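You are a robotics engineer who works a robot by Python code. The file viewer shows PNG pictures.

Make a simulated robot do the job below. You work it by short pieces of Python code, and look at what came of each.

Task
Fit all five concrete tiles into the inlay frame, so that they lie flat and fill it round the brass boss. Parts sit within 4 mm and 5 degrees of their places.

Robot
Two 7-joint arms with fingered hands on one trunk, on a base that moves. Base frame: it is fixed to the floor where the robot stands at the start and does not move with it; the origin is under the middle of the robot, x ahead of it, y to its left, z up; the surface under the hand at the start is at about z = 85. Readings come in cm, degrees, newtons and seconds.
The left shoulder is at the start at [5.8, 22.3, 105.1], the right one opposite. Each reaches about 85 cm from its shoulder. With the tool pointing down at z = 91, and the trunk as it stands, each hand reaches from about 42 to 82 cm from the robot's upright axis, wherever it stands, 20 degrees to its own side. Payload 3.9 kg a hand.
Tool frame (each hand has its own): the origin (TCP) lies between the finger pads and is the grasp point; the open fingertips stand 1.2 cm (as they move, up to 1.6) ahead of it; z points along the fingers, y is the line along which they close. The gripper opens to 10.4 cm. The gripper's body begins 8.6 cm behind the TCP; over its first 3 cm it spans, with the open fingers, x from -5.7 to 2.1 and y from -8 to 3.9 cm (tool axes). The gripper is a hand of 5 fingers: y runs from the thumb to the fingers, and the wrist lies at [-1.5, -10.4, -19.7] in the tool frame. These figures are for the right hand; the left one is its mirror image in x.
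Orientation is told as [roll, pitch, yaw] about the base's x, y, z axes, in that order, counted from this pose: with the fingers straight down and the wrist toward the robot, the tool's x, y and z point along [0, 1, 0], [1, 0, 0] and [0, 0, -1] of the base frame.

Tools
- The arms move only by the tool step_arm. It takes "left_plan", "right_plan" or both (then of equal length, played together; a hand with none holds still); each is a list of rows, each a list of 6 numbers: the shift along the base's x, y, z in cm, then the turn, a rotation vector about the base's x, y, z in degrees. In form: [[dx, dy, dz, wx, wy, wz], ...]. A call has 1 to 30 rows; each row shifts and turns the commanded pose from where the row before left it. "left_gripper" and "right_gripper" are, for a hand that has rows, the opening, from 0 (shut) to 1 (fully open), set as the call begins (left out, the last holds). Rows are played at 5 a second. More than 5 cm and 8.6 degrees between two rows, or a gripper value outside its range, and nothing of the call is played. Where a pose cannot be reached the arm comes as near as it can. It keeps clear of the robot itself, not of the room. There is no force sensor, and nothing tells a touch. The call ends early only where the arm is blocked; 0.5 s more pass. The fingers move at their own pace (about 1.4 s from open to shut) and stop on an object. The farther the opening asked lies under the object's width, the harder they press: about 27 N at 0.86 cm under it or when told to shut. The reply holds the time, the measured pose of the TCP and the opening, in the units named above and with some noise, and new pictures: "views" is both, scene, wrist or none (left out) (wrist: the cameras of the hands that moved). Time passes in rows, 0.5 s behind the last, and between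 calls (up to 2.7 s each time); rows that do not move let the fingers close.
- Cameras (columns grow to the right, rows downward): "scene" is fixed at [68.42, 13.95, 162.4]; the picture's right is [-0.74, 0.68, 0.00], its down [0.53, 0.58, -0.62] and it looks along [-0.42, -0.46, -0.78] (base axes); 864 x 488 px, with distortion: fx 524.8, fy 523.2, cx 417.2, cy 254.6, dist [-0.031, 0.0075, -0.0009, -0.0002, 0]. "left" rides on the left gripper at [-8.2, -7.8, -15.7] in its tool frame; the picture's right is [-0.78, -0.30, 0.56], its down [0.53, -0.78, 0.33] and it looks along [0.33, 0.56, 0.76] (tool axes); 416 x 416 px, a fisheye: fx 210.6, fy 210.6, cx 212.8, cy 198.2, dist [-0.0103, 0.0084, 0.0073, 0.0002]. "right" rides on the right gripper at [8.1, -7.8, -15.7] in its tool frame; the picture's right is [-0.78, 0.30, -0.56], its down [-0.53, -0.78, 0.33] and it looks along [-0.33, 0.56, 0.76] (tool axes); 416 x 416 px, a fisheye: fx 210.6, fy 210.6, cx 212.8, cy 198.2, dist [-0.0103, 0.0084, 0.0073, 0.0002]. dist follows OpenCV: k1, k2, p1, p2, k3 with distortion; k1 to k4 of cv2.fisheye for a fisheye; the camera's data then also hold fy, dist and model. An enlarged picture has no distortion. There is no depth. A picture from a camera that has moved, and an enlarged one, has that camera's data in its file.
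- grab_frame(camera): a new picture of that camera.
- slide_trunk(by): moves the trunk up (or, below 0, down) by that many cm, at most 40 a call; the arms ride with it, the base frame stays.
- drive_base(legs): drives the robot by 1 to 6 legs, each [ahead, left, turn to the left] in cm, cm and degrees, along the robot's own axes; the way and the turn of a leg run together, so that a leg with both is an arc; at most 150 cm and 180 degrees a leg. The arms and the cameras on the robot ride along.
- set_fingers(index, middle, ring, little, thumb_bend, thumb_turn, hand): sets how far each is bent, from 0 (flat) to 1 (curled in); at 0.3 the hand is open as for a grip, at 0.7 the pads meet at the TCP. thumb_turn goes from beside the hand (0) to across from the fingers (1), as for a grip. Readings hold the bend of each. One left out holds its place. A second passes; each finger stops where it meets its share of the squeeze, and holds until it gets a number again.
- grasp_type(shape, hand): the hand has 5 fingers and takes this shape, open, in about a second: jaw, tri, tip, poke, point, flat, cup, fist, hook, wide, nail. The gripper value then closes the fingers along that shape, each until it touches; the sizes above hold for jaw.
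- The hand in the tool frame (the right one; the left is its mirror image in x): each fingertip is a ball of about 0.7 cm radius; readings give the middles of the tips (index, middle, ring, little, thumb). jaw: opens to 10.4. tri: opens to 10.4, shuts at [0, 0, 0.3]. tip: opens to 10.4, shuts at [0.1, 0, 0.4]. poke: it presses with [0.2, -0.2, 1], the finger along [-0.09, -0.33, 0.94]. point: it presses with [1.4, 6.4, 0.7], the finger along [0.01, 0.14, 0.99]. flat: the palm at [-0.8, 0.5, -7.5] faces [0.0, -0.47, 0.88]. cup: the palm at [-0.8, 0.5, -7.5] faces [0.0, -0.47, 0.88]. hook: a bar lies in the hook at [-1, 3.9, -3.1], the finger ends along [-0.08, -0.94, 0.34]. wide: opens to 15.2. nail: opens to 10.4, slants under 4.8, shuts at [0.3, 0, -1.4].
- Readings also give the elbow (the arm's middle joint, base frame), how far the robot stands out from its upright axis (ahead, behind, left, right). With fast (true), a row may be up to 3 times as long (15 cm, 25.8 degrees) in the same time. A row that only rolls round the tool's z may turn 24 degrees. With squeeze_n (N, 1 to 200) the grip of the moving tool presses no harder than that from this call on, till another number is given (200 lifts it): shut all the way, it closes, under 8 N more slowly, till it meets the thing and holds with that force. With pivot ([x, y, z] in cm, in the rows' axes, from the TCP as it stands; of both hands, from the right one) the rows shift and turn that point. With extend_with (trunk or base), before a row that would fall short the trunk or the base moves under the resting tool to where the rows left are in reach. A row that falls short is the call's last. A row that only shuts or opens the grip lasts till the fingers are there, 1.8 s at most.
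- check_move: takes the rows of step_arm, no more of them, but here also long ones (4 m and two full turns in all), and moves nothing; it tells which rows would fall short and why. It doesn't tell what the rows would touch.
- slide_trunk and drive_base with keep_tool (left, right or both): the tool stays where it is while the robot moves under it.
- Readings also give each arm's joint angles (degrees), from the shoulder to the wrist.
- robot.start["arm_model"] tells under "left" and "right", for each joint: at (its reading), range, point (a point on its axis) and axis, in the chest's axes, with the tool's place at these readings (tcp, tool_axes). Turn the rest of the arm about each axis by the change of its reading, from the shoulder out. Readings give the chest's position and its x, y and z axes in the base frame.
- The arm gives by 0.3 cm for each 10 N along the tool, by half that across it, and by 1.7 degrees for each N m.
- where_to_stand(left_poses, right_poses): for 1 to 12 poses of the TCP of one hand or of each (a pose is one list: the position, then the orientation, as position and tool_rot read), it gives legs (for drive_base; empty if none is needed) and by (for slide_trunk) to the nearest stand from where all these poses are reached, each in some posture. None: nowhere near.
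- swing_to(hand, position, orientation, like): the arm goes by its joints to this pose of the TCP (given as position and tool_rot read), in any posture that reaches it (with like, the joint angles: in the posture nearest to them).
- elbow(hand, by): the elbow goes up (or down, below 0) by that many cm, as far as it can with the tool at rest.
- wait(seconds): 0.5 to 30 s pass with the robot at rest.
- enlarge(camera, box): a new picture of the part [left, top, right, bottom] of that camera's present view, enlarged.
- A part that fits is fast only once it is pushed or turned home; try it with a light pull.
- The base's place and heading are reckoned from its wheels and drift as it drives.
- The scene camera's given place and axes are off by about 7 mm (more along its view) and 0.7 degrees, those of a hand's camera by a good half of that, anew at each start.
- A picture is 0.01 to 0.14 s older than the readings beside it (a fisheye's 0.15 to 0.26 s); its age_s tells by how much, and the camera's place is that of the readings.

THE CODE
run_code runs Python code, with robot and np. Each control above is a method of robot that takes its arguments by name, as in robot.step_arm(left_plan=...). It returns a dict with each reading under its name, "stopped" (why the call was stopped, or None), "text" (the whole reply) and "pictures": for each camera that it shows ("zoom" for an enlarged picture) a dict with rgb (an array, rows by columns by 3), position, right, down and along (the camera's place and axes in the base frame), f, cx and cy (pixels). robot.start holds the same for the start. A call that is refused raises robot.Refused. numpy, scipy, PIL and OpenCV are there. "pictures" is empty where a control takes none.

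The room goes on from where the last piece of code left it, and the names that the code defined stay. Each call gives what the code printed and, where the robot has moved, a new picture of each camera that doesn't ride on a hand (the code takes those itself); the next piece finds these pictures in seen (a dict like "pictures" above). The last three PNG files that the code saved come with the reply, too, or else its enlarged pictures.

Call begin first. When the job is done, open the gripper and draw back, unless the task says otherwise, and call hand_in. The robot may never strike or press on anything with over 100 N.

Request:
begin()

```text
The code runs in /workdir/runs/start0.
t: 0.0
left_position: [36.6, -5.18, 116.17]
left_tool_rot: [0.1, 0.1, 0.0]
left_width: 10.36
left_shape: jaw
left_bend: [0.3, 0.3, 0.3, 0.3, 0.3, 0.97]
left_fingertips: [[-0.63, 5.83, 0.3], [1.08, 5.88, 0.39], [2.8, 6.03, -0.03], [4.26, 5.76, -1.85], [-0.01, -5.91, 0.15]]
left_joint angles: [134.3, 6.0, -64.6, 96.3, 90.5, -115.2, 90.0]
left_elbow: [32.38, 24.06, 124.51]
right_position: [40.07, -41.35, 109.31]
right_tool_rot: [0.0, 0.2, 0.0]
right_width: 10.36
right_shape: jaw
right_bend: [0.3, 0.3, 0.3, 0.3, 0.3, 0.97]
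right_fingertips: [[0.53, 5.84, 0.22], [-1.13, 5.88, 0.4], [-2.76, 5.87, 0.01], [-4.37, 5.69, -1.95], [0.04, -5.82, 0.22]]
right_joint angles: [84.7, 72.9, -18.7, 109.9, -96.3, 113.7, -153.2]
right_elbow: [15.95, -53.15, 104.26]
trunk travel left (down, up): [-17.5, 21.6]
robot x, y, heading: [0.01, -0.18, 0.1]
stands out: [47.6, 42.4, 29.9, 61.0]
chest position: [1.96, -0.18, 105.88]
chest axes: [[0.9859, 0.0004, -0.1676], [0.0, 1.0, 0.0022], [0.1676, -0.0021, 0.9858]]
at 0 s; pictures: scene
```

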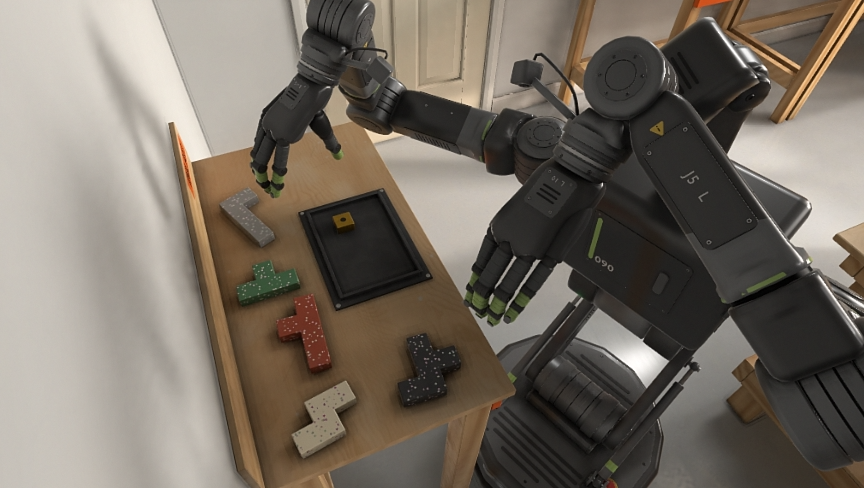

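```python
import numpy as np, cv2
from PIL import Image
print(robot.start.keys())
print({k:(v if k!='rgb' else v.shape) for k,v in robot.start['pictures']['scene'].items()})
print(robot.start['arm_model'])
r=robot.enlarge(camera='scene',box=[200,160,480,470])
z=r['pictures']['zoom']; print({k:(v if k!='rgb' else v.shape) for k,v in z.items()})
Image.fromarray(z['rgb']).save('z.png')
for c in ['left','right']:
    r=robot.grab_frame(camera=c); p=r['pictures'][c]
    print({k:(v if k!='rgb' else v.shape) for k,v in p.items()})
    Image.fromarray(p['rgb']).resize((832,832)).save(c+'.png')
```

```text
dict_keys(['stopped', 'text', 't', 'left_position', 'left_tool_rot', 'left_width', 'left_shape', 'left_bend', 'left_fingertips', 'left_joint angles', 'left_elbow', 'right_position', 'right_tool_rot', 'right_width', 'right_shape', 'right_bend', 'right_fingertips', 'right_joint angles', 'right_elbow', 'trunk travel left (down, up)', 'robot x, y, heading', 'stands out', 'chest position', 'chest axes', 'pictures', 'arm_model'])
{'position': array([ 68.42,  13.95, 162.4 ]), 'right': array([-0.7377,  0.6752,  0.    ]), 'down': array([ 0.5279,  0.5768, -0.6234]), 'along': array([-0.4209, -0.4598, -0.7819]), 'f': 524.8, 'cx': 417.2, 'cy': 254.6, 'fy': 523.2, 'dist': array([-0.031 ,  0.0075, -0.0009, -0.0002,  0.    ]), 'model': 'radial', 'age_s': 0.048, 'rgb': (488, 864, 3)}
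{'left': {'at': [134.31, 5.97, -64.61, 96.31, 90.49, -115.19, 90.0], 'range': [[-66.0, 170.0], [-23.0, 147.0], [-147.0, 147.0], [2.0, 144.0], [-164.0, 164.0], [-115.0, 115.0], [-172.0, 172.0]], 'point': [[3.88, 15.58, 0.01], [3.88, 22.53, 0.0], [10.87, 23.57, 6.83], [26.71, 24.19, 23.53], [25.07, 15.45, 27.85], [18.7, -3.13, 33.93], [22.7, -3.15, 30.15]], 'axis': [[-0.0004, -1.0, 0.0021], [-0.6993, 0.0018, 0.7148], [-0.7109, -0.1052, -0.6953], [0.6635, -0.428, -0.6136], [0.3097, 0.9038, -0.2955], [-0.6868, -0.0023, -0.7269], [-0.7269, 0.0027, 0.6868]], 'slides': [False, False, False, False, False, False, False], 'tcp': [32.3, -4.7, 16.23], 'tool_axes': [[0.0004, 1.0, -0.0036], [0.9859, 0.0002, 0.1672], [0.1672, -0.0036, -0.9859]]}, 'right': {'at': [84.74, 72.93, -18.75, 109.94, -96.31, 113.7, -153.15], 'range': [[-66.0, 170.0], [-23.0, 147.0], [-147.0, 147.0], [2.0, 144.0], [-164.0, 164.0], [-115.0, 115.0], [-172.0, 172.0]], 'point': [[3.87, -15.13, 0.08], [3.87, -22.08, 0.09], [6.74, -31.47, -0.15], [14.21, -53.21, 1.12], [17.63, -50.91, 10.1], [23.16, -42.35, 27.96], [27.16, -42.36, 24.19]], 'axis': [[-0.0004, -1.0, 0.0021], [-0.0905, -0.0021, -0.9959], [0.292, -0.9561, -0.0245], [-0.8725, -0.2768, 0.4026], [0.2687, 0.4164, 0.8686], [-0.3096, 0.8912, -0.3315], [0.7272, -0.0027, -0.6865]], 'slides': [False, False, False, False, False, False, False], 'tcp': [36.76, -40.91, 10.26], 'tool_axes': [[0.0005, 1.0, -0.0035], [0.9859, 0.0001, 0.1676], [0.1676, -0.0035, -0.9858]]}}
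{'position': array([ 68.42,  13.95, 162.4 ]), 'right': array([-0.7377,  0.6752,  0.    ]), 'down': array([ 0.5279,  0.5768, -0.6234]), 'along': array([-0.4209, -0.4598, -0.7819]), 'f': 813.2, 'cx': 552.9, 'cy': 147.7, 'age_s': 0.048, 'rgb': (486, 864, 3)}
{'position': array([ 28.95, -13.39, 131.96]), 'right': array([-0.2976, -0.7762, -0.5559]), 'down': array([-0.7774,  0.535 , -0.3307]), 'along': array([ 0.5541,  0.3338, -0.7626]), 'f': 210.6, 'cx': 212.8, 'cy': 198.2, 'fy': 210.6, 'dist': array([-0.0103,  0.0084,  0.0073,  0.0002]), 'model': 'fisheye', 'age_s': 0.234, 'rgb': (416, 416, 3)}
{'position': array([ 32.17, -33.21, 125.09]), 'right': array([ 0.2973, -0.7773,  0.5544]), 'down': array([-0.7769, -0.5344, -0.3328]), 'along': array([ 0.5551, -0.3318, -0.7627]), 'f': 210.6, 'cx': 212.8, 'cy': 198.2, 'fy': 210.6, 'dist': array([-0.0103,  0.0084,  0.0073,  0.0002]), 'model': 'fisheye', 'age_s': 0.192, 'rgb': (416, 416, 3)}
at 0 s; pictures: z.png, left.png, right.png
```

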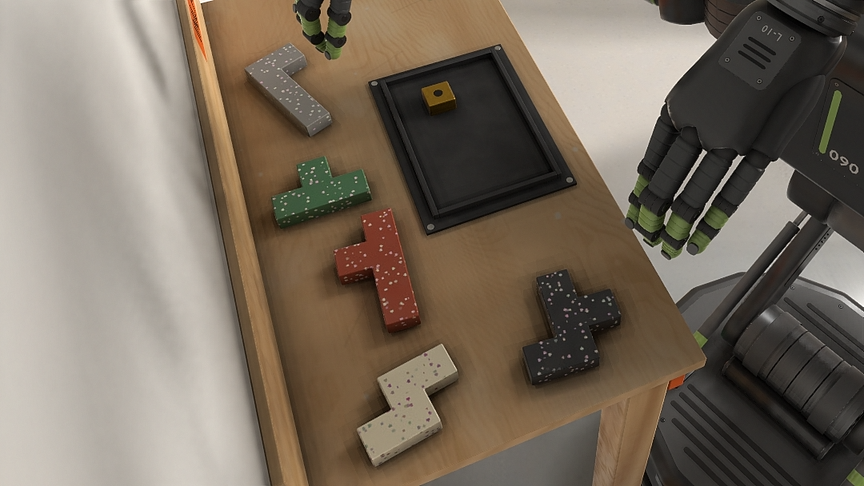

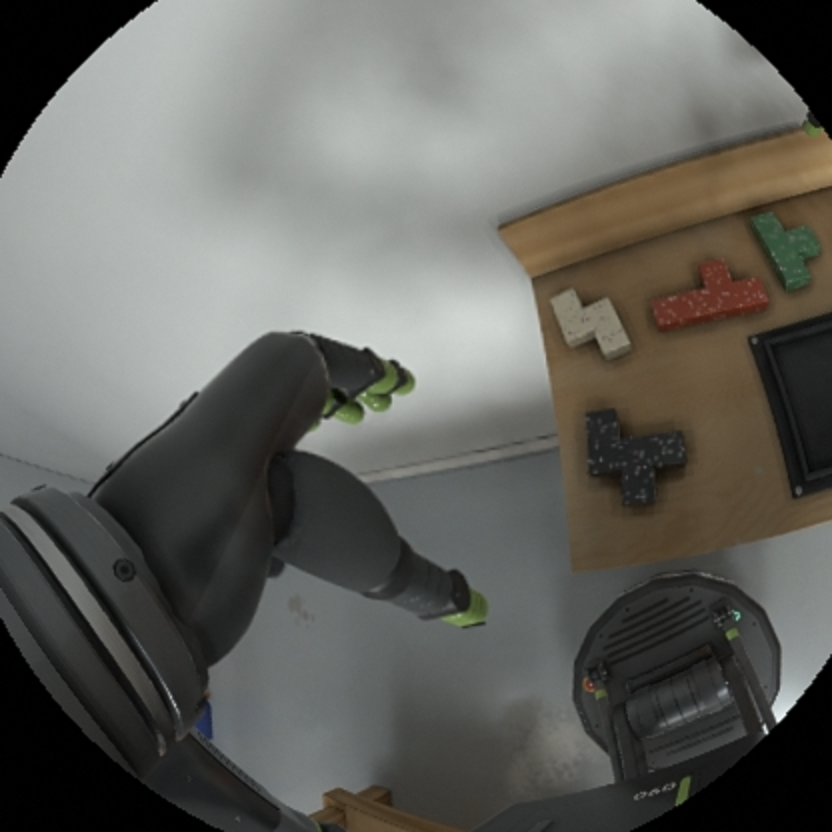

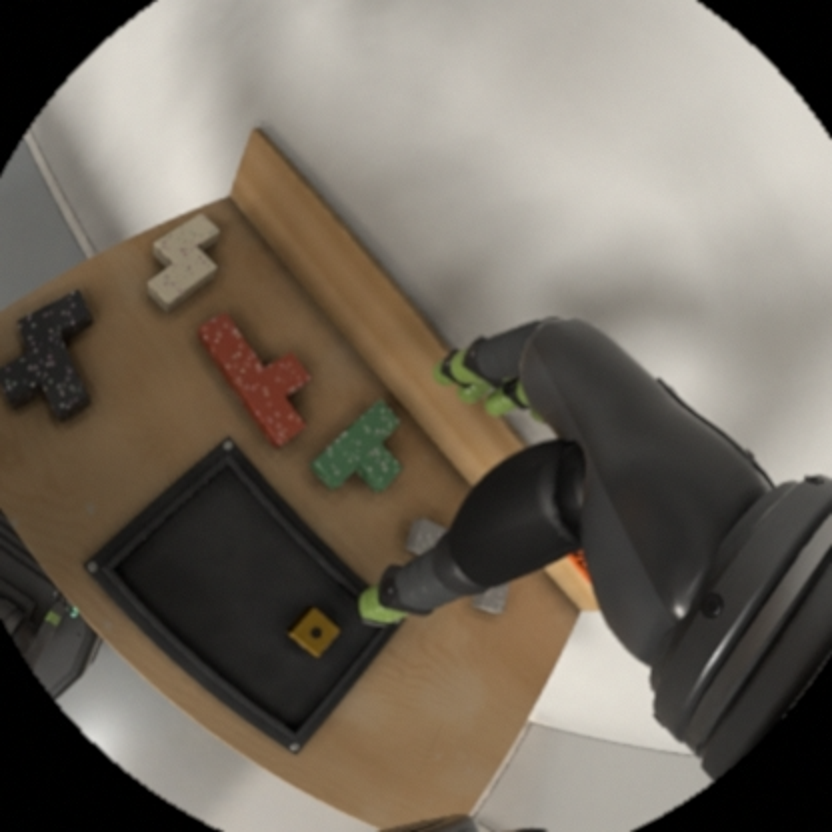

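```python
def proj(p,P):
    P=np.asarray(P,float); d=P-p['position']
    x=d@p['right']; y=d@p['down']; zz=d@p['along']
    fx=p['f']; fy=p.get('fy',fx); m=p.get('model')
    if m=='fisheye':
        r=np.hypot(x,y)+1e-12; th=np.arctan2(r,zz); k=p['dist']
        td=th*(1+k[0]*th**2+k[1]*th**4+k[2]*th**6+k[3]*th**8)
        a=x/r*td; b=y/r*td
    else:
        a=x/zz; b=y/zz
        if m=='radial':
            k1,k2,p1,p2,k3=p['dist']; r2=a*a+b*b; s=1+k1*r2+k2*r2**2+k3*r2**3
            a,b=a*s+2*p1*a*b+p2*(r2+2*a*a), b*s+p1*(r2+2*b*b)+2*p2*a*b
    return np.stack([fx*a+p['cx'],fy*b+p['cy']],-1)
def ray(p,uv):
    fx=p['f']; fy=p.get('fy',fx); m=p.get('model')
    K=np.array([[fx,0,p['cx']],[0,fy,p['cy']],[0,0,1.]])
    a=(uv[0]-p['cx'])/fx; b=(uv[1]-p['cy'])/fy
    if m=='fisheye':
        td=np.hypot(a,b); th=td; k=p['dist']
        for i in range(20): th=td/(1+k[0]*th**2+k[1]*th**4+k[2]*th**6+k[3]*th**8)
        v=np.array([a/td*np.sin(th),b/td*np.sin(th),np.cos(th)])
    else:
        if m=='radial':
            a,b=cv2.undistortPoints(np.array([[uv]],float),K,np.array(p['dist'],float))[0,0]
        v=np.array([a,b,1.])
    d=v[0]*p['right']+v[1]*p['down']+v[2]*p['along']
    return d/np.linalg.norm(d)
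def hit(p,uv,z):
    d=ray(p,uv); return p['position']+d*(z-p['position'][2])/d[2]
def ortho(p,z,xr,yr,s=20,grid=True,gain=1.0):
    # picture up = +x, picture left = +y
    xs=np.arange(xr[1],xr[0],-1/s); ys=np.arange(yr[1],yr[0],-1/s)
    X,Y=np.meshgrid(xs,ys,indexing='ij')
    uv=proj(p,np.stack([X,Y,np.full_like(X,z)],-1)).astype(np.float32)
    im=cv2.remap(p['rgb'],uv[...,0],uv[...,1],cv2.INTER_CUBIC)
    if gain!=1: im=(255*(im/255.)**(1/gain)).astype(np.uint8)
    if grid:
        g=grid if not isinstance(grid,bool) else 5
        for x in np.arange(np.ceil(xr[0]/g)*g,xr[1],g):
            v=int(round((xr[1]-x)*s)); cv2.line(im,(0,v),(12,v),(0,255,255),1); cv2.putText(im,'%g'%x,(14,v+4),0,0.4,(0,255,255),1)
            for y in np.arange(np.ceil(yr[0]/g)*g,yr[1],g):
                u=int(round((yr[1]-y)*s)); cv2.drawMarker(im,(u,v),(0,255,255),cv2.MARKER_CROSS,5,1)
        for y in np.arange(np.ceil(yr[0]/g)*g,yr[1],g):
            u=int(round((yr[1]-y)*s)); cv2.putText(im,'%g'%y,(u-12,12),0,0.4,(0,255,255),1)
    return im
def save(im,n): Image.fromarray(im).save(n)
r=robot.enlarge(camera='scene',box=[290,175,440,320]); zf=r['pictures']['zoom']
save((255*(zf['rgb']/255.)**(1/1.6)).astype(np.uint8),'a.png')
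save(ortho(z,86.5,(18,64),(-62,5),s=18,gain=1.4),'b.png')
S0=robot.start['pictures']['scene']
L0=robot.grab_frame(camera='left')['pictures']['left']; R0=robot.grab_frame(camera='right')['pictures']['right']
save(ortho(R0,86.5,(18,64),(-62,5),s=18,gain=1.4),'c.png')
```

```text
at 0 s; pictures: a.png, b.png, c.png
```

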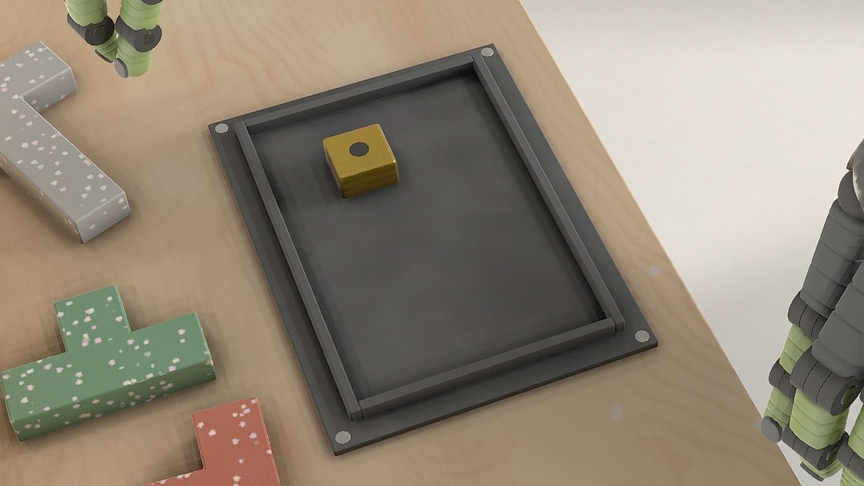

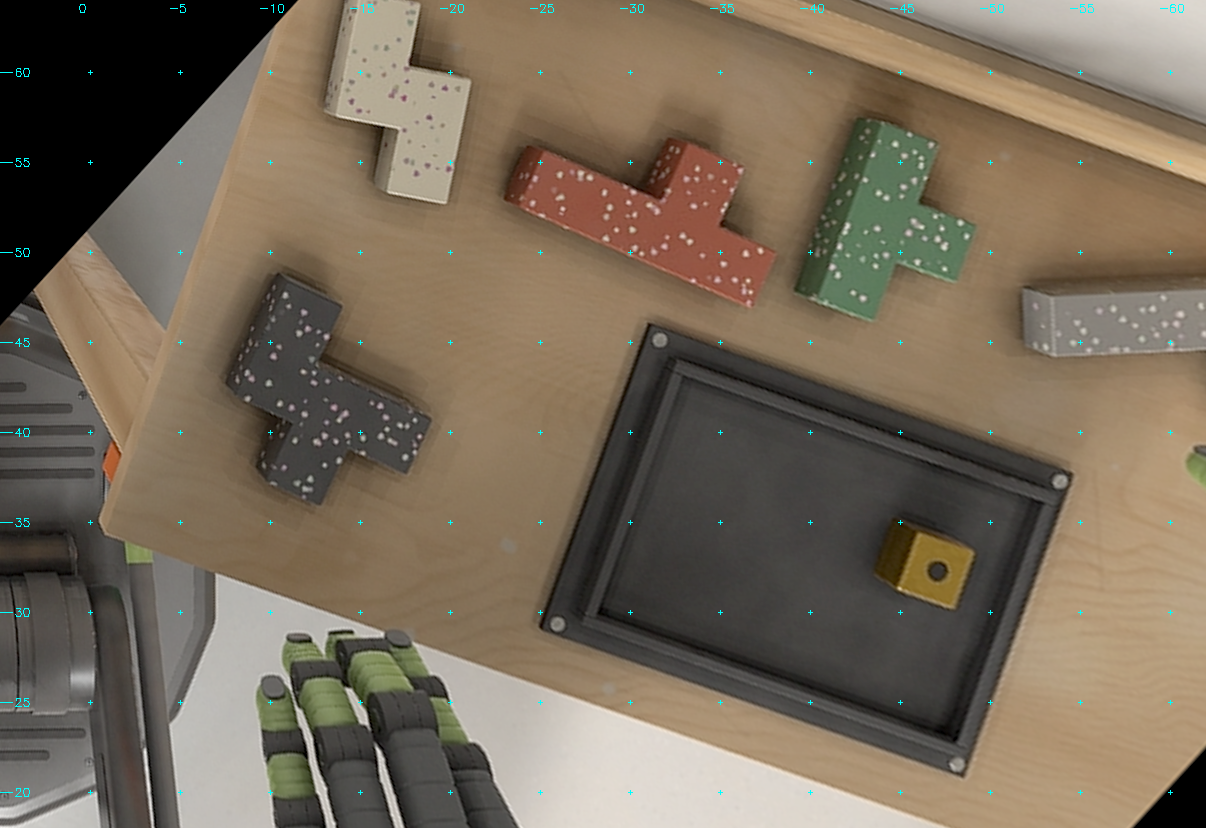

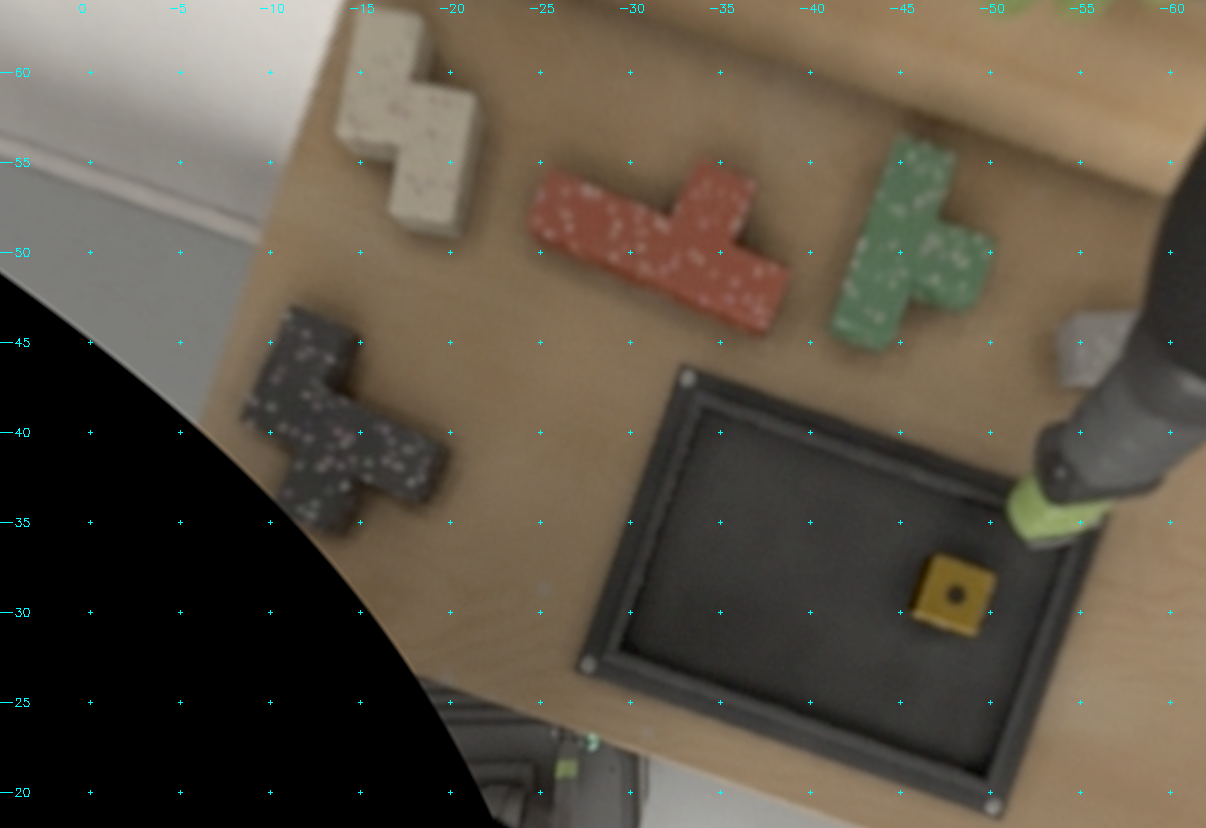

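```python
import time
def zoom(cam,box):
    return robot.enlarge(camera=cam,box=[float(b) for b in box])['pictures']['zoom']
def gam(im,g=1.5): return (255*(im/255.)**(1/g)).astype(np.uint8)
Z={}
Z['grey']=zoom('scene',[175,177,319,258])
Z['green']=zoom('scene',[200,243,344,324])
Z['red']=zoom('scene',[230,290,380,376])
Z['white']=zoom('scene',[250,376,400,461])
Z['black']=zoom('scene',[355,328,505,413])
save(np.vstack([gam(Z['grey']['rgb']),gam(Z['green']['rgb'])]),'a.png')
save(np.vstack([gam(Z['red']['rgb']),gam(Z['white']['rgb'])]),'b.png')
save(gam(Z['black']['rgb']),'c.png')
for k in Z: print(k,Z[k]['rgb'].shape,Z[k]['f'],Z[k]['cx'],Z[k]['cy'])
```

```text
grey (486, 864, 3) 3115.9 1447.4 464.9
green (486, 864, 3) 3123.4 1300.0 69.0
red (486, 864, 3) 2933.4 1061.9 -198.9
white (486, 864, 3) 2942.2 952.7 -684.4
black (486, 864, 3) 2971.5 358.9 -417.5
at 0 s; pictures: a.png, b.png, c.png
```

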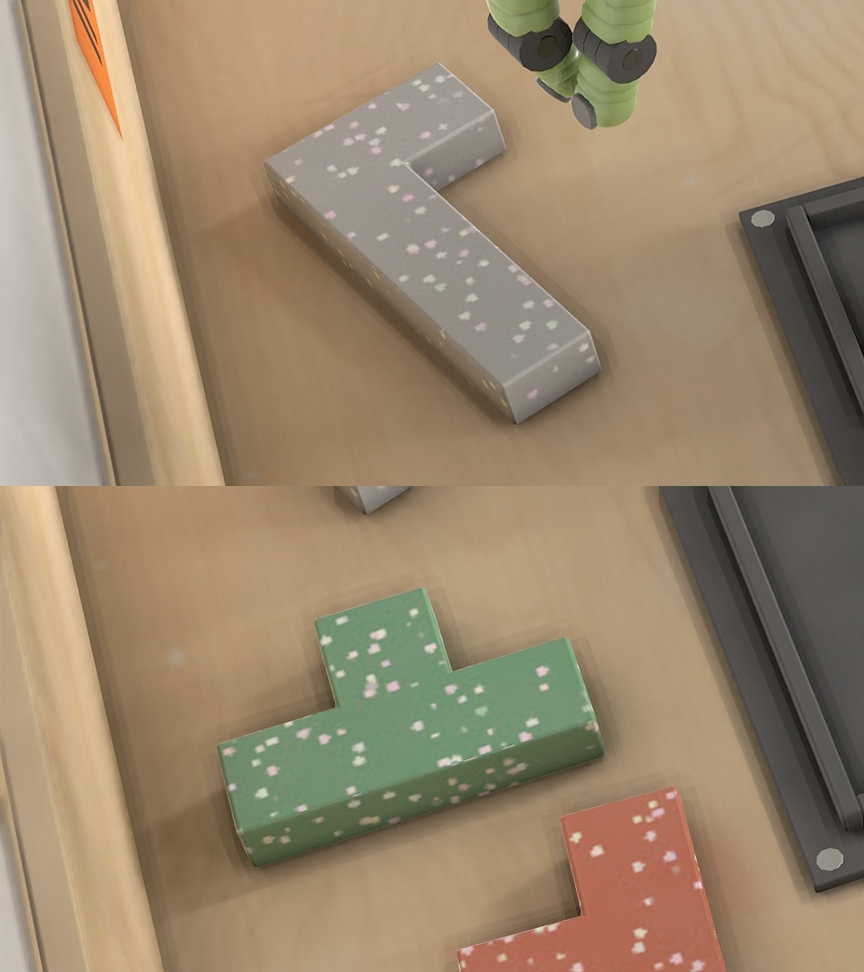

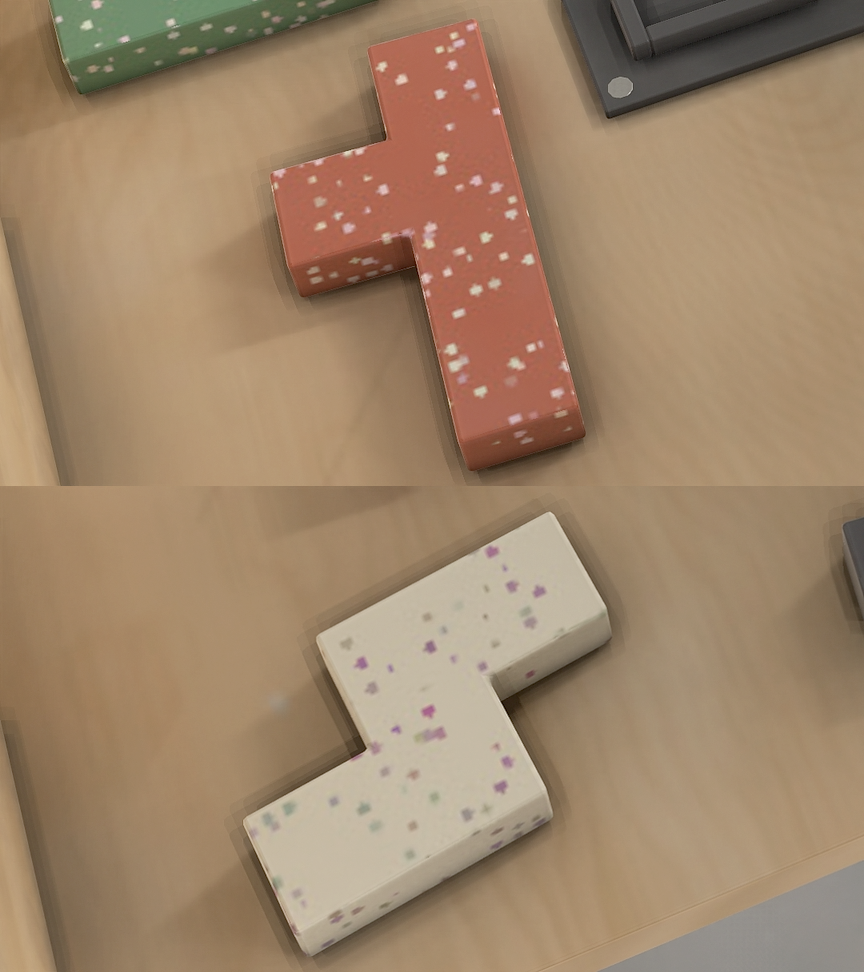

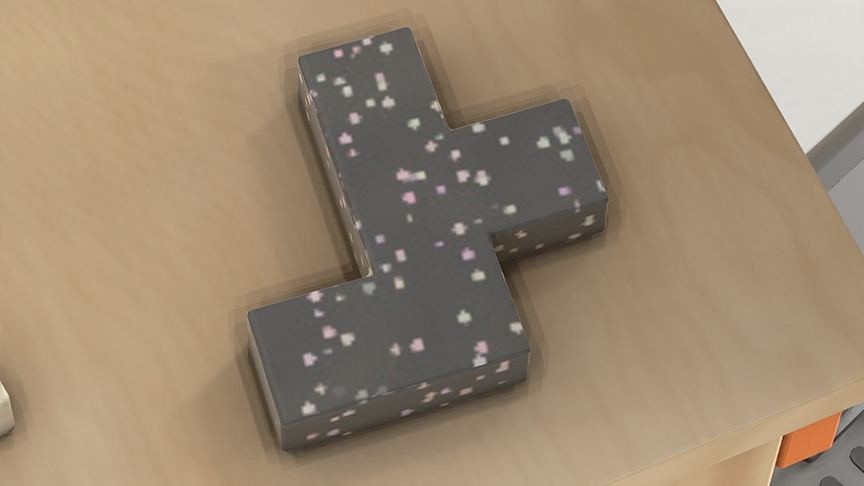

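```python
C={'grey':[(264,162),(440,63),(494,111),(409,164),(591,332),(503,386)],
'green':[(217,259),(335,221),(314,135),(425,101),(452,185),(568,151),(597,234),(238,347)],
'red':[(368,47),(477,18),(580,408),(461,441),(413,234),(292,266),(270,173),(386,140)],
'white':[(316,150),(552,25),(608,121),(490,190),(547,302),(300,443),(242,334),(367,263)],
'black':[(298,56),(409,27),(448,129),(569,98),(608,197),(490,235),(530,351),(281,425),(248,313),(372,275)]}
for k in C:
    P=np.array([hit(Z[k],c,87)[:2] for c in C[k]])
    d=np.roll(P,-1,0)-P
    print(k); print(np.round(P,2).tolist()); print(' len',np.round(np.linalg.norm(d,axis=1),2),'ang',np.round(np.degrees(np.arctan2(d[:,1],d[:,0])),1))
# thickness
for k,t,b in [('grey',(503,386),(515,423)),('grey',(591,332),(600,372)),('green',(238,347),(254,381)),('green',(597,234),(604,268)),('red',(461,441),(470,471)),('black',(281,425),(286,451))]:
    T=hit(Z[k],t,87); zs=np.arange(83,87,0.01); e=[np.linalg.norm(proj(Z[k],[T[0],T[1],q])-b) for q in zs]; print(k,87-zs[np.argmin(e)],min(e))
```

```text
grey
[[48.34, -66.78], [41.5, -66.93], [41.37, -63.66], [44.8, -63.42], [44.4, -52.93], [47.69, -52.88]]
 len [ 6.85  3.28  3.45 10.49  3.29 13.92] ang [-178.7   92.3    4.    92.2    0.9  -87.3]
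green
[[56.19, -46.64], [52.89, -45.49], [51.65, -48.71], [48.45, -47.56], [49.59, -44.28], [46.3, -43.0], [47.42, -39.84], [57.34, -43.5]]
 len [ 3.49  3.45  3.4   3.48  3.53  3.35 10.57  3.35] ang [ 160.8 -111.1  160.2   70.7  158.7   70.6  -20.3 -110.1]
red
[[50.15, -37.68], [47.04, -36.3], [52.65, -23.41], [55.72, -24.85], [52.91, -31.26], [56.12, -32.76], [54.86, -35.88], [51.65, -34.5]]
 len [ 3.4  14.05  3.38  7.01  3.55  3.36  3.49  3.51] ang [ 156.    66.5  -25.  -113.7  -24.9 -112.1  156.8 -115.3]
white
[[59.65, -20.84], [52.8, -19.43], [53.38, -16.21], [56.88, -16.81], [57.6, -13.41], [64.36, -14.75], [63.89, -18.04], [60.44, -17.39]]
 len [6.99 3.27 3.55 3.48 6.89 3.32 3.51 3.53] ang [ 168.4   79.7   -9.7   78.1  -11.2  -98.2  169.4 -102.9]
black
[[40.9, -18.71], [37.89, -17.25], [39.33, -14.1], [36.1, -12.48], [37.49, -9.55], [40.72, -10.94], [42.29, -7.78], [48.61, -10.74], [47.17, -13.72], [43.93, -12.27]]
 len [3.35 3.47 3.61 3.24 3.51 3.54 6.98 3.31 3.55 7.12] ang [ 154.1   65.5  153.4   64.6  -23.3   63.7  -25.2 -115.8  155.8 -115.2]
grey 1.8099999999988796 1.4804210207343784
grey 1.919999999998936 3.847888670560918
green 1.7899999999988694 0.2188138474993692
green 1.6999999999988233 3.12991645695816
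red 1.8499999999989 1.5181176280787776
black 1.749999999998849 3.548245934593275
at 0 s; pictures: none, as the robot has not moved
```

```python
SH={'grey':[(0,1),(1,1),(2,1),(3,1),(3,0)],'red':[(0,0),(1,0),(2,0),(3,0),(2,1)],'white':[(0,2),(0,1),(1,1),(1,0)],'black':[(0,2),(0,1),(1,1),(2,1),(1,0)],'green':[(0,0),(0,1),(0,2),(1,1)]}
def rots(c):
    out=[]
    for k in range(4):
        cc=np.array(c)
        for i in range(k): cc=np.stack([-cc[:,1],cc[:,0]],1)
        cc=cc-cc.min(0); out.append((k,sorted(map(tuple,cc.tolist()))))
    return out
def solve(free,rem,acc,sols):
    if not rem: sols.append(list(acc)); return
    f=min(free)
    for n in rem:
        for k,cc in rots(SH[n]):
            o=(f[0]-cc[0][0],f[1]-cc[0][1]); s={(a+o[0],b+o[1]) for a,b in cc}
            if s<=free: solve(free-s,[m for m in rem if m!=n],acc+[(n,k,sorted(s))],sols)
sols=[]; solve({(a,b) for a in range(6) for b in range(4)}-{(4,2)},list(SH),[],sols)
for s in sols:
    g=[['**']*6 for _ in range(4)]
    for n,k,c in s:
        for a,b in c: g[b][a]={'grey':'Gy','green':'Gn','red':'R ','white':'W ','black':'B '}[n]
    print([(n,k) for n,k,c in s]); print('\n'.join(' '.join(r) for r in g[::-1]))
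```

```text
[('white', 1), ('green', 0), ('red', 2), ('black', 1), ('grey', 3)]
Gn R  R  R  R  Gy
Gn Gn R  B  ** Gy
Gn W  W  B  B  Gy
W  W  B  B  Gy Gy
[('white', 3), ('green', 0), ('red', 2), ('black', 1), ('grey', 3)]
Gn R  R  R  R  Gy
Gn Gn R  B  ** Gy
Gn W  W  B  B  Gy
W  W  B  B  Gy Gy
at 0 s; pictures: none, as the robot has not moved
```

```python
from scipy.spatial.transform import Rotation as Rot
from scipy.optimize import least_squares
B0=np.array([[0,1,0],[1,0,0],[0,0,-1.]]).T
def Rtool(rpy): return Rot.from_euler('xyz',rpy,degrees=True).as_matrix()@B0
AM=robot.start['arm_model']
st=robot.start
def fk(hand,q,st_=None,full=False):
    st_=st_ or st
    m=AM[hand]; R=np.eye(3); t=np.zeros(3); pts=[]
    for i in range(7):
        p=np.array(m['point'][i]); a=np.array(m['axis'][i]); a=a/np.linalg.norm(a)
        pts.append(R@p+t)
        Ri=Rot.from_rotvec(a*np.radians(q[i]-m['at'][i])).as_matrix()
        t=R@(p-Ri@p)+t; R=R@Ri
    Cx=np.array(st_['chest axes']).T; c=np.array(st_['chest position'])
    P=Cx@(R@np.array(m['tcp'])+t)+c; A=Cx@R@np.array(m['tool_axes']).T
    if full: return P,A,np.array([Cx@p+c for p in pts])
    return P,A
def ik(hand,P,A,q0,st_=None):
    rg=np.array(AM[hand]['range'])
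    def f(q):
        p,a=fk(hand,q,st_); return np.r_[p-P,np.degrees(Rot.from_matrix(a@A.T).as_rotvec())*0.5,(q-q0)*1e-4]
    s=least_squares(f,np.clip(q0,rg[:,0]+2.1,rg[:,1]-2.1),bounds=(rg[:,0]+2,rg[:,1]-2),max_nfev=60)
    return s.x,np.linalg.norm(s.fun[:6])
print(fk('right',st['right_joint angles'],full=True))
spots={'white':(58.5,-17),'black':(42,-12.5),'red':(52,-31.5),'green':(51,-44),'grey':(46,-61),'frameL':(36,-33),'frameR':(29,-50)}
p0=np.array(st['right_position'])
for n,(x,y) in spots.items():
    out=[]
    for yaw in range(-150,181,30):
        r=robot.check_move(right_plan=[[x-p0[0],y-p0[1],0,0,0,yaw],[0,0,87-p0[2],0,0,0]])
        if n=='white' and yaw in(-150,0,90): print(r)
        out.append((yaw,r['text'][:60]))
    if n=='white': break
```

```text
(array([ 39.93193736, -41.09562201, 109.74151993]), array([[-9.94272210e-04,  1.00008807e+00, -1.13245372e-04],
       [ 1.00000758e+00,  1.04289920e-03, -8.80834653e-04],
       [-8.52019359e-04, -1.47233328e-04, -9.99899602e-01]]), array([[  5.788841  , -15.30862   , 105.276966  ],
       [  5.79051351, -22.258641  , 105.27153263],
       [  8.58405756, -31.64547688, 104.53006119],
       [ 16.17116283, -53.38179744, 104.47495189],
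       [ 21.04833091, -51.10673807, 112.76115092],
       [ 29.4941417 , -42.59713612, 129.46701684],
       [ 32.8053165 , -42.59252669, 125.07969882]]))
{'stopped': None, 'text': 'right hand would fall short: row 1, 2 (row 1: joint 3, 6 at its end (1 is at the shoulder); short by 7.2 cm and 35.0 degrees; another posture of the arm reaches the last pose; with extend_with the robot looks for a place from which the rows are in reach)\nright fingertips at the last pose, as now bent (base frame): [[53.6, -20.3, 86.9], [52.7, -18.9, 86.8], [51.8, -17.4, 87.2], [51.3, -16.0, 89.1], [63.5, -14.0, 87.0]]', 'right hand would fall short': 'row 1, 2 (row 1: joint 3, 6 at its end (1 is at the shoulder); short by 7.2 cm and 35.0 degrees; another posture of the arm reaches the last pose; with extend_with the robot looks for a place from which the rows are in reach)', 'right fingertips at the last pose, as now bent (base frame)': [[53.6, -20.3, 86.9], [52.7, -18.9, 86.8], [51.8, -17.4, 87.2], [51.3, -16.0, 89.1], [63.5, -14.0, 87.0]], 'pictures': {}}
{'stopped': None, 'text': 'every row is in reach\nright fingertips at the last pose, as now bent (base frame): [[64.1, -16.3, 86.9], [64.2, -18.0, 86.8], [64.2, -19.7, 87.2], [64.0, -21.2, 89.1], [52.4, -16.9, 87.0]]', 'every row is in reach': '', 'right fingertips at the last pose, as now bent (base frame)': [[64.1, -16.3, 86.9], [64.2, -18.0, 86.8], [64.2, -19.7, 87.2], [64.0, -21.2, 89.1], [52.4, -16.9, 87.0]], 'pictures': {}}
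{'stopped': None, 'text': 'right hand would fall short: row 1, 2 (row 1: joint 7 at its end (1 is at the shoulder); short by 20.3 cm and 60.0 degrees; another posture of the arm reaches the last pose; with extend_with the robot looks for a place from which the rows are in reach)\nright fingertips at the last pose, as now bent (base frame): [[57.7, -11.1, 86.9], [59.4, -11.0, 86.8], [61.1, -11.0, 87.2], [62.6, -11.2, 89.1], [58.3, -22.8, 87.0]]', 'right hand would fall short': 'row 1, 2 (row 1: joint 7 at its end (1 is at the shoulder); short by 20.3 cm and 60.0 degrees; another posture of the arm reaches the last pose; with extend_with the robot looks for a place from which the rows are in reach)', 'right fingertips at the last pose, as now bent (base frame)': [[57.7, -11.1, 86.9], [59.4, -11.0, 86.8], [61.1, -11.0, 87.2], [62.6, -11.2, 89.1], [58.3, -22.8, 87.0]], 'pictures': {}}
at 0 s; pictures: scene
```

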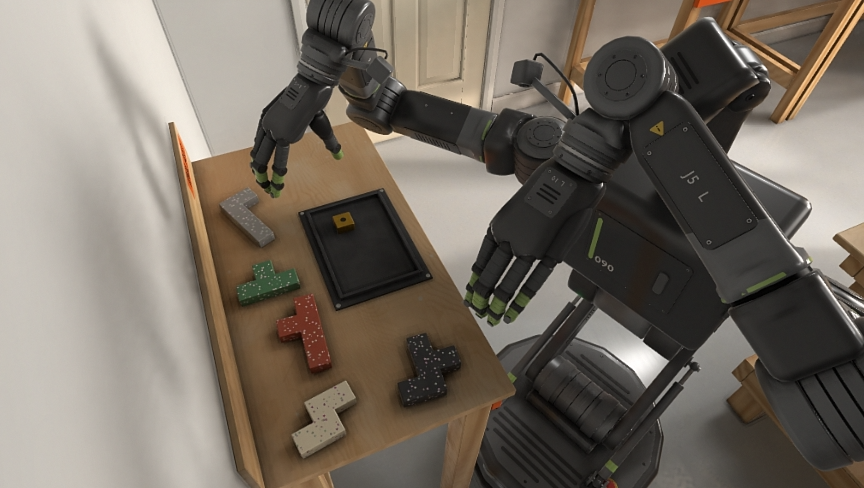

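```python
rng=np.random.default_rng(0)
def ikm(hand,P,A,q0,st_=None,w=0.02):
    rg=np.array(AM[hand]['range']); mid=rg.mean(1); hw=(rg[:,1]-rg[:,0])/2
    def f(q):
        p,a=fk(hand,q,st_); return np.r_[p-P,np.degrees(Rot.from_matrix(a@A.T).as_rotvec())*0.5,w*((q-mid)/hw)**4*5]
    s=least_squares(f,np.clip(q0,rg[:,0]+1.1,rg[:,1]-1.1),bounds=(rg[:,0]+1,rg[:,1]-1),max_nfev=40)
    return s.x,np.linalg.norm(s.fun[:6]),np.min(hw-np.abs(s.x-mid))
import copy
t0=time.time()
for dz in [0,15]:
  s2=dict(st); s2['chest position']=list(np.array(st['chest position'])+[0,0,dz])
  for n in ['white','black','grey','frameL','frameR']:
    x,y=spots[n]; line=[]
    q=np.array([84.7,72.9,-18.7,109.9,83.7,-113.7,27.]); res={}
    for ys in (range(0,151,30),range(0,-181,-30)):
        qq=q.copy()
        for yaw in ys:
            qq,e,m=ikm('right',np.array([x,y,87.]),Rtool([0,0,yaw]),qq,s2); res[yaw]=(e,m,qq)
    print(dz,n,' '.join('%d:%s'%(k,'%d'%res[k][1] if res[k][0]<0.2 else 'X') for k in sorted(res)))
    if n=='frameL':
        for k in sorted(res): print('    ',k,np.round(res[k][2]),np.round(fk('right',res[k][2],s2,True)[2][3]))
print(time.time()-t0)
```

```text
0 white -180:X -150:X -120:6 -90:14 -60:21 -30:25 0:31 30:46 60:47 90:34 120:17 150:1
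0 black -180:X -150:X -120:X -90:3 -60:18 -30:12 0:7 30:9 60:18 90:30 120:33 150:22
0 grey -180:X -150:12 -120:20 -90:29 -60:42 -30:45 0:46 30:38 60:19 90:X 120:X 150:X
0 frameL -180:X -150:X -120:X -90:10 -60:1 -30:X 0:X 30:9 60:20 90:31 120:21 150:12
     -180 [-26. 146.  -2. 100. 154. -82. 171.] [ 23. -41. 126.]
     -150 [-26. 146.  12. 108. 133. -85. 171.] [ 23. -40. 126.]
     -120 [-27. 146.  22. 121. 114. -84. 171.] [ 24. -40. 126.]
     -90 [-30. 133.  34. 133.  91. -93. 159.] [ 22. -46. 122.]
     -60 [-23. 124.  28. 143.  73. -87. 136.] [ 17. -49. 121.]
     -30 [-33.  98.  46. 143.  61. -87.  90.] [ 11. -54. 109.]
     0 [ 27. 113. -25. 143.  65. -46.  62.] [  4. -53. 117.]
     30 [ 37. 111. -36. 135.  97. -35.   3.] [  2. -53. 116.]
     60 [ 68.  97. -58. 124. 116. -58. -39.] [  4. -55. 107.]
     90 [ 56.  86. -42. 113. 123. -79. -65.] [ 10. -55. 104.]
     120 [ 99.  77. -86. 105. 128. -93. -90.] [ 15. -54. 105.]
     150 [ 114.   68. -106.  102.  128. -103. -114.] [ 20. -52. 108.]
0 frameR -180:1 -150:5 -120:18 -90:8 -60:4 -30:7 0:17 30:26 60:35 90:24 120:17 150:13
15 white -180:X -150:X -120:12 -90:18 -60:23 -30:30 0:46 30:51 60:63 90:43 120:24 150:X
15 black -180:X -150:X -120:X -90:X -60:12 -30:8 0:13 30:15 60:23 90:35 120:40 150:29
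15 grey -180:X -150:15 -120:18 -90:27 -60:43 -30:56 0:60 30:46 60:25 90:X 120:X 150:X
15 frameL -180:X -150:X -120:X -90:8 -60:7 -30:4 0:7 30:15 60:20 90:27 120:17 150:11
     -180 [ 108.   42. -146.   69.  137.  -91.  171.] [ 31. -43. 122.]
     -150 [  71.   58.  -77.   92.   82. -114.  171.] [ 23. -49. 112.]
     -120 [  75.   59.  -86.  113.   70. -114.  171.] [ 23. -49. 113.]
     -90 [  94.   58. -113.  127.   60. -106.  164.] [ 25. -49. 118.]
     -60 [  70.   68.  -90.  136.   34. -103.  130.] [ 18. -52. 113.]
     -30 [ 43.  79. -65. 140.  22. -81.  99.] [ 11. -54. 114.]
     0 [ 16.  91. -42. 137.  25. -49.  74.] [  7. -55. 120.]
     30 [  4.  98. -31. 129.  53. -22.  28.] [  8. -55. 124.]
     60 [-31. 127. -14. 118.  31.  17.  42.] [ 20. -49. 134.]
     90 [-39. 117.   6. 108. -24.  39.  72.] [ 18. -51. 129.]
     120 [-49. 125.  16. 100. -28.  56.  55.] [ 23. -49. 129.]
     150 [-55. 132.  23.  97. -38.  68.  41.] [ 27. -46. 128.]
15 frameR -180:X -150:X -120:12 -90:15 -60:11 -30:14 0:23 30:33 60:39 90:44 120:38 150:27
23.14905858039856
at 0 s; pictures: none, as the robot has not moved
```

```python
def upd(r):
    global st
    if 'right_position' in r:
        st={**st,**{k:v for k,v in r.items() if k not in('pictures',)}}
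    if r.get('stopped'): print('STOPPED:',r['stopped'])
    return r
print(robot.check_move(left_plan=[[-4,35,0,0,0,0]])['text'])
r=upd(robot.step_arm(left_plan=[[-0.4,3.5,0,0,0,0]]*10)); print(r['text'])
r=upd(robot.slide_trunk(by=12)); print(r['text'])
```

```text
every row is in reach
left fingertips at the last pose, as now bent (base frame): [[38.3, 29.3, 115.9], [38.4, 31.0, 115.8], [38.5, 32.7, 116.2], [38.2, 34.2, 118.1], [26.6, 29.9, 116.0]]
t: 3.2
left_position: [32.58, 30.32, 116.13]
left_tool_rot: [0.2, 0.1, 0.0]
left_width: 10.36
left_shape: jaw
left_bend: [0.3, 0.3, 0.3, 0.3, 0.3, 0.97]
left_fingertips: [[-0.63, 5.83, 0.3], [1.08, 5.88, 0.39], [2.8, 6.03, -0.03], [4.26, 5.76, -1.85], [-0.01, -5.91, 0.15]]
left_joint angles: [143.8, 69.5, -68.9, 117.4, 106.1, -113.3, 51.7]
left_elbow: [14.72, 52.3, 114.86]
right_position: [40.12, -41.23, 109.53]
right_tool_rot: [0.1, 0.2, 0.0]
right_width: 10.36
right_shape: jaw
right_bend: [0.3, 0.3, 0.3, 0.3, 0.3, 0.97]
right_fingertips: [[0.53, 5.84, 0.22], [-1.13, 5.88, 0.4], [-2.76, 5.87, 0.01], [-4.37, 5.69, -1.95], [0.04, -5.82, 0.22]]
right_joint angles: [84.4, 73.1, -18.7, 109.7, -96.2, 113.5, -153.4]
right_elbow: [15.97, -53.57, 104.27]
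left joints allow a turn about the tool's z of: [110.0, -20.0]
trunk travel left (down, up): [-17.5, 21.6]
robot x, y, heading: [0.01, -0.18, 0.1]
stands out: [47.6, 42.4, 59.5, 60.8]
chest position: [1.8, 0.0, 105.76]
chest axes: [[0.9861, 0.0001, -0.1664], [0.0, 1.0, 0.0004], [0.1664, -0.0004, 0.9861]]
t: 5.4
left_position: [32.55, 29.94, 128.24]
left_tool_rot: [-0.1, 0.0, 0.2]
left_width: 10.36
left_shape: jaw
left_bend: [0.3, 0.3, 0.3, 0.3, 0.3, 0.97]
left_fingertips: [[-0.63, 5.83, 0.3], [1.08, 5.88, 0.39], [2.8, 6.03, -0.03], [4.26, 5.76, -1.85], [-0.01, -5.91, 0.15]]
left_joint angles: [120.7, 65.2, -56.2, 115.0, 98.4, -115.0, 50.8]
left_elbow: [14.96, 51.56, 126.32]
right_position: [39.88, -41.32, 121.29]
right_tool_rot: [-0.3, -0.1, 0.1]
right_width: 10.36
right_shape: jaw
right_bend: [0.3, 0.3, 0.3, 0.3, 0.3, 0.97]
right_fingertips: [[0.53, 5.84, 0.22], [-1.13, 5.88, 0.4], [-2.76, 5.87, 0.01], [-4.37, 5.69, -1.95], [0.04, -5.82, 0.22]]
right_joint angles: [81.6, 71.5, -28.5, 105.6, -99.6, 108.4, -155.3]
right_elbow: [13.44, -52.99, 117.46]
trunk travel left (down, up): [-29.5, 9.6]
robot x, y, heading: [0.01, -0.18, 0.1]
stands out: [47.5, 37.1, 58.9, 60.4]
chest position: [-1.98, -0.04, 117.89]
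chest axes: [[0.9994, 0.0, -0.0357], [0.0, 1.0, 0.0004], [0.0357, -0.0004, 0.9994]]
at 5 s; pictures: scene
```

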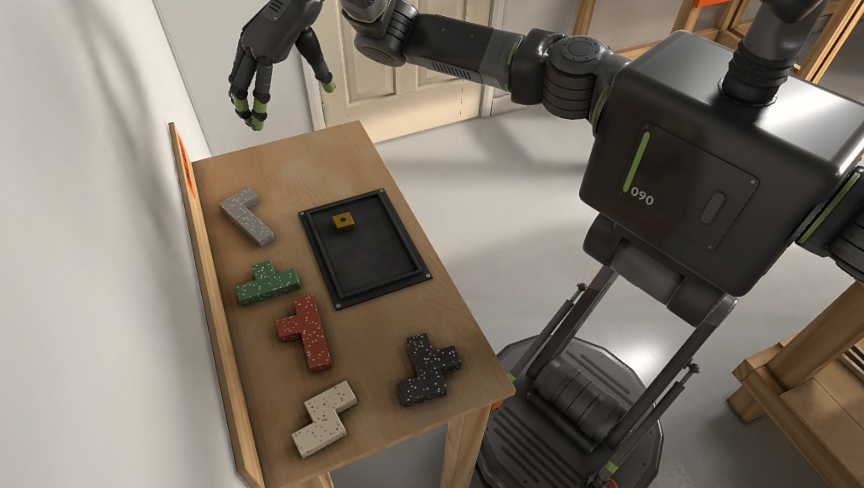

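```python
phi=-19.4
ev=np.array([np.cos(np.radians(phi)),np.sin(np.radians(phi))]); eu=np.array([ev[1],-ev[0]])
boss=np.array([31.3,-47.8])
def cell(u,v): return boss+(u-4)*3.5*eu+(v-2)*3.5*ev
plan={'black':((42,-13),-25,cell(3.5,1),70.6),'white':((58.5,-17),79,cell(1,.5),-19.4),'green':((50.7,-45.5),70,cell(.5,2),70.6),'red':((51.7,-29.5),-24,cell(2.9,3),160.6),'grey':((46,-61),2,cell(5,1.2),-109.4)}
q0=np.array([60,70,-50,110,80,-90,27.])
for n,(a,ya,b,yb) in plan.items():
    q=q0.copy()
    for y in np.linspace(0,ya,4): q,e,m=ikm('right',np.r_[a,87.],Rtool([0,0,y]),q,st)
    print(n,'pick',np.round(q),round(e,2),round(m),np.round(fk('right',q,st,True)[2][[3,5]]).tolist())
    for s in np.linspace(0,1,7): q,e,m=ikm('right',np.r_[np.array(a)*(1-s)+s*b,87.],Rtool([0,0,ya*(1-s)+s*yb]),q,st)
    print(n,'place',np.round(q),round(e,2),round(m),np.round(fk('right',q,st,True)[2][[3,5]]).tolist())
qc=np.array(st['right_joint angles'])
qt,e,m=ikm('right',np.array([40,-41,121.]),Rtool([0,0,0]),qc+[0,0,0,0,180,-2*qc[5],180],st); print(qt,e,m)
for s in np.linspace(0,1,11):
    P,A,pts=fk('right',qc*(1-s)+qt*s,st,True); print(np.round(P),'v=%.0f'%(P[:2]@ev))
```

```text
black pick [  87.   34. -108.  122.   43.  -92.  119.] 0.0 22 [[30.0, -39.0, 115.0], [32.0, -10.0, 107.0]]
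black place [ 71.  99. -93. 102. 130. -58. -88.] 0.0 34 [[-1.0, -55.0, 119.0], [27.0, -55.0, 107.0]]
white pick [ 70.  30. -66.  56. 100. -70. -63.] 0.0 45 [[29.0, -37.0, 108.0], [58.0, -28.0, 107.0]]
white place [ 22.  97. -54. 143.  24. -60.  94.] 0.0 1 [[2.0, -55.0, 120.0], [19.0, -34.0, 107.0]]
green pick [ 62.  57. -55.  51. 109. -82. -84.] 0.0 33 [[19.0, -49.0, 109.0], [49.0, -56.0, 107.0]]
green place [  2.  74.  -8. 106. 105. -67. -61.] 0.0 38 [[4.0, -54.0, 109.0], [33.0, -47.0, 107.0]]
red pick [ 70.  56. -82. 105.  39. -75.  81.] 0.0 39 [[21.0, -48.0, 111.0], [42.0, -27.0, 107.0]]
red place [  90.   64. -107.   76.  112. -103. -151.] 0.0 12 [[18.0, -51.0, 117.0], [46.0, -47.0, 107.0]]
grey pick [ 18.  69.  -8.  70.  81. -56. -22.] 0.0 59 [[7.0, -53.0, 107.0], [36.0, -63.0, 107.0]]
grey place [  46.   87.  -65.  121.   56. -104.  145.] 0.0 11 [[5.0, -55.0, 116.0], [30.0, -40.0, 107.0]]
[114.45534022  79.13377086 -70.57455621 105.66607412  88.86866681
 -95.65033803  26.06454047] 0.003798801421309803 19.34966196890143
[ 40. -41. 121.] v=51
[ 41. -31. 126.] v=49
[ 40. -23. 134.] v=45
[ 37. -21. 145.] v=42
[ 37. -25. 154.] v=43
[ 41. -32. 159.] v=49
[ 46. -40. 157.] v=56
[ 50. -46. 149.] v=62
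[ 51. -47. 138.] v=64
[ 48. -45. 128.] v=60
[ 40. -41. 121.] v=51
at 5 s; pictures: none, as the robot has not moved
```

```python
qt,e,m=ikm('right',np.array([36,-38,119.]),Rtool([0,0,0]),np.array([70,80,-40,110,80,-90,27.]),st,w=0.002); print(np.round(qt),e,m)
r=upd(robot.swing_to(hand='right',position=[36,-38,119],orientation=[0,0,0],like=[float(x) for x in qt])); print(r['text'])
r=upd(robot.grasp_type(shape='tri',hand='right')); print(r['right_fingertips'],r['right_bend'],r['right_width'])
```

```text
[  81.   80.  -33.  118.   88. -102.   34.] 5.036625678215117e-05 13.115639332729103
t: 12.9
left_position: [32.41, 29.93, 128.29]
left_tool_rot: [0.0, 0.2, 0.0]
left_width: 10.36
left_shape: jaw
left_bend: [0.3, 0.3, 0.3, 0.3, 0.3, 0.97]
left_fingertips: [[-0.63, 5.83, 0.3], [1.08, 5.88, 0.39], [2.8, 6.03, -0.03], [4.26, 5.76, -1.85], [-0.01, -5.91, 0.15]]
left_joint angles: [119.1, 65.4, -55.7, 115.8, 98.0, -114.9, 50.9]
left_elbow: [14.75, 51.55, 126.25]
right_position: [35.78, -38.06, 118.85]
right_tool_rot: [0.0, 0.2, 0.2]
right_width: 10.39
right_shape: jaw
right_bend: [0.3, 0.3, 0.3, 0.3, 0.3, 0.97]
right_fingertips: [[0.53, 5.84, 0.22], [-1.13, 5.88, 0.4], [-2.76, 5.87, 0.01], [-4.37, 5.69, -1.95], [0.04, -5.82, 0.22]]
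right_joint angles: [73.0, 78.9, -24.7, 118.7, 86.8, -103.2, 33.7]
right_elbow: [9.06, -54.32, 118.21]
trunk travel left (down, up): [-29.5, 9.6]
robot x, y, heading: [0.01, -0.18, 0.1]
stands out: [43.6, 36.7, 59.0, 61.6]
chest position: [-2.13, -0.13, 118.64]
chest axes: [[0.9995, 0.0, -0.0309], [0.0, 1.0, 0.0003], [0.0309, -0.0003, 0.9995]]
[[0.92, 5.76, 0.32], [-0.89, 5.86, 0.35], [-2.45, -0.67, -5.36], [-3.72, -0.93, -5.62], [0.04, -5.82, 0.22]] [0.31, 0.3, 0.94, 0.92, 0.3, 0.97] 10.21
at 14 s; pictures: scene
```

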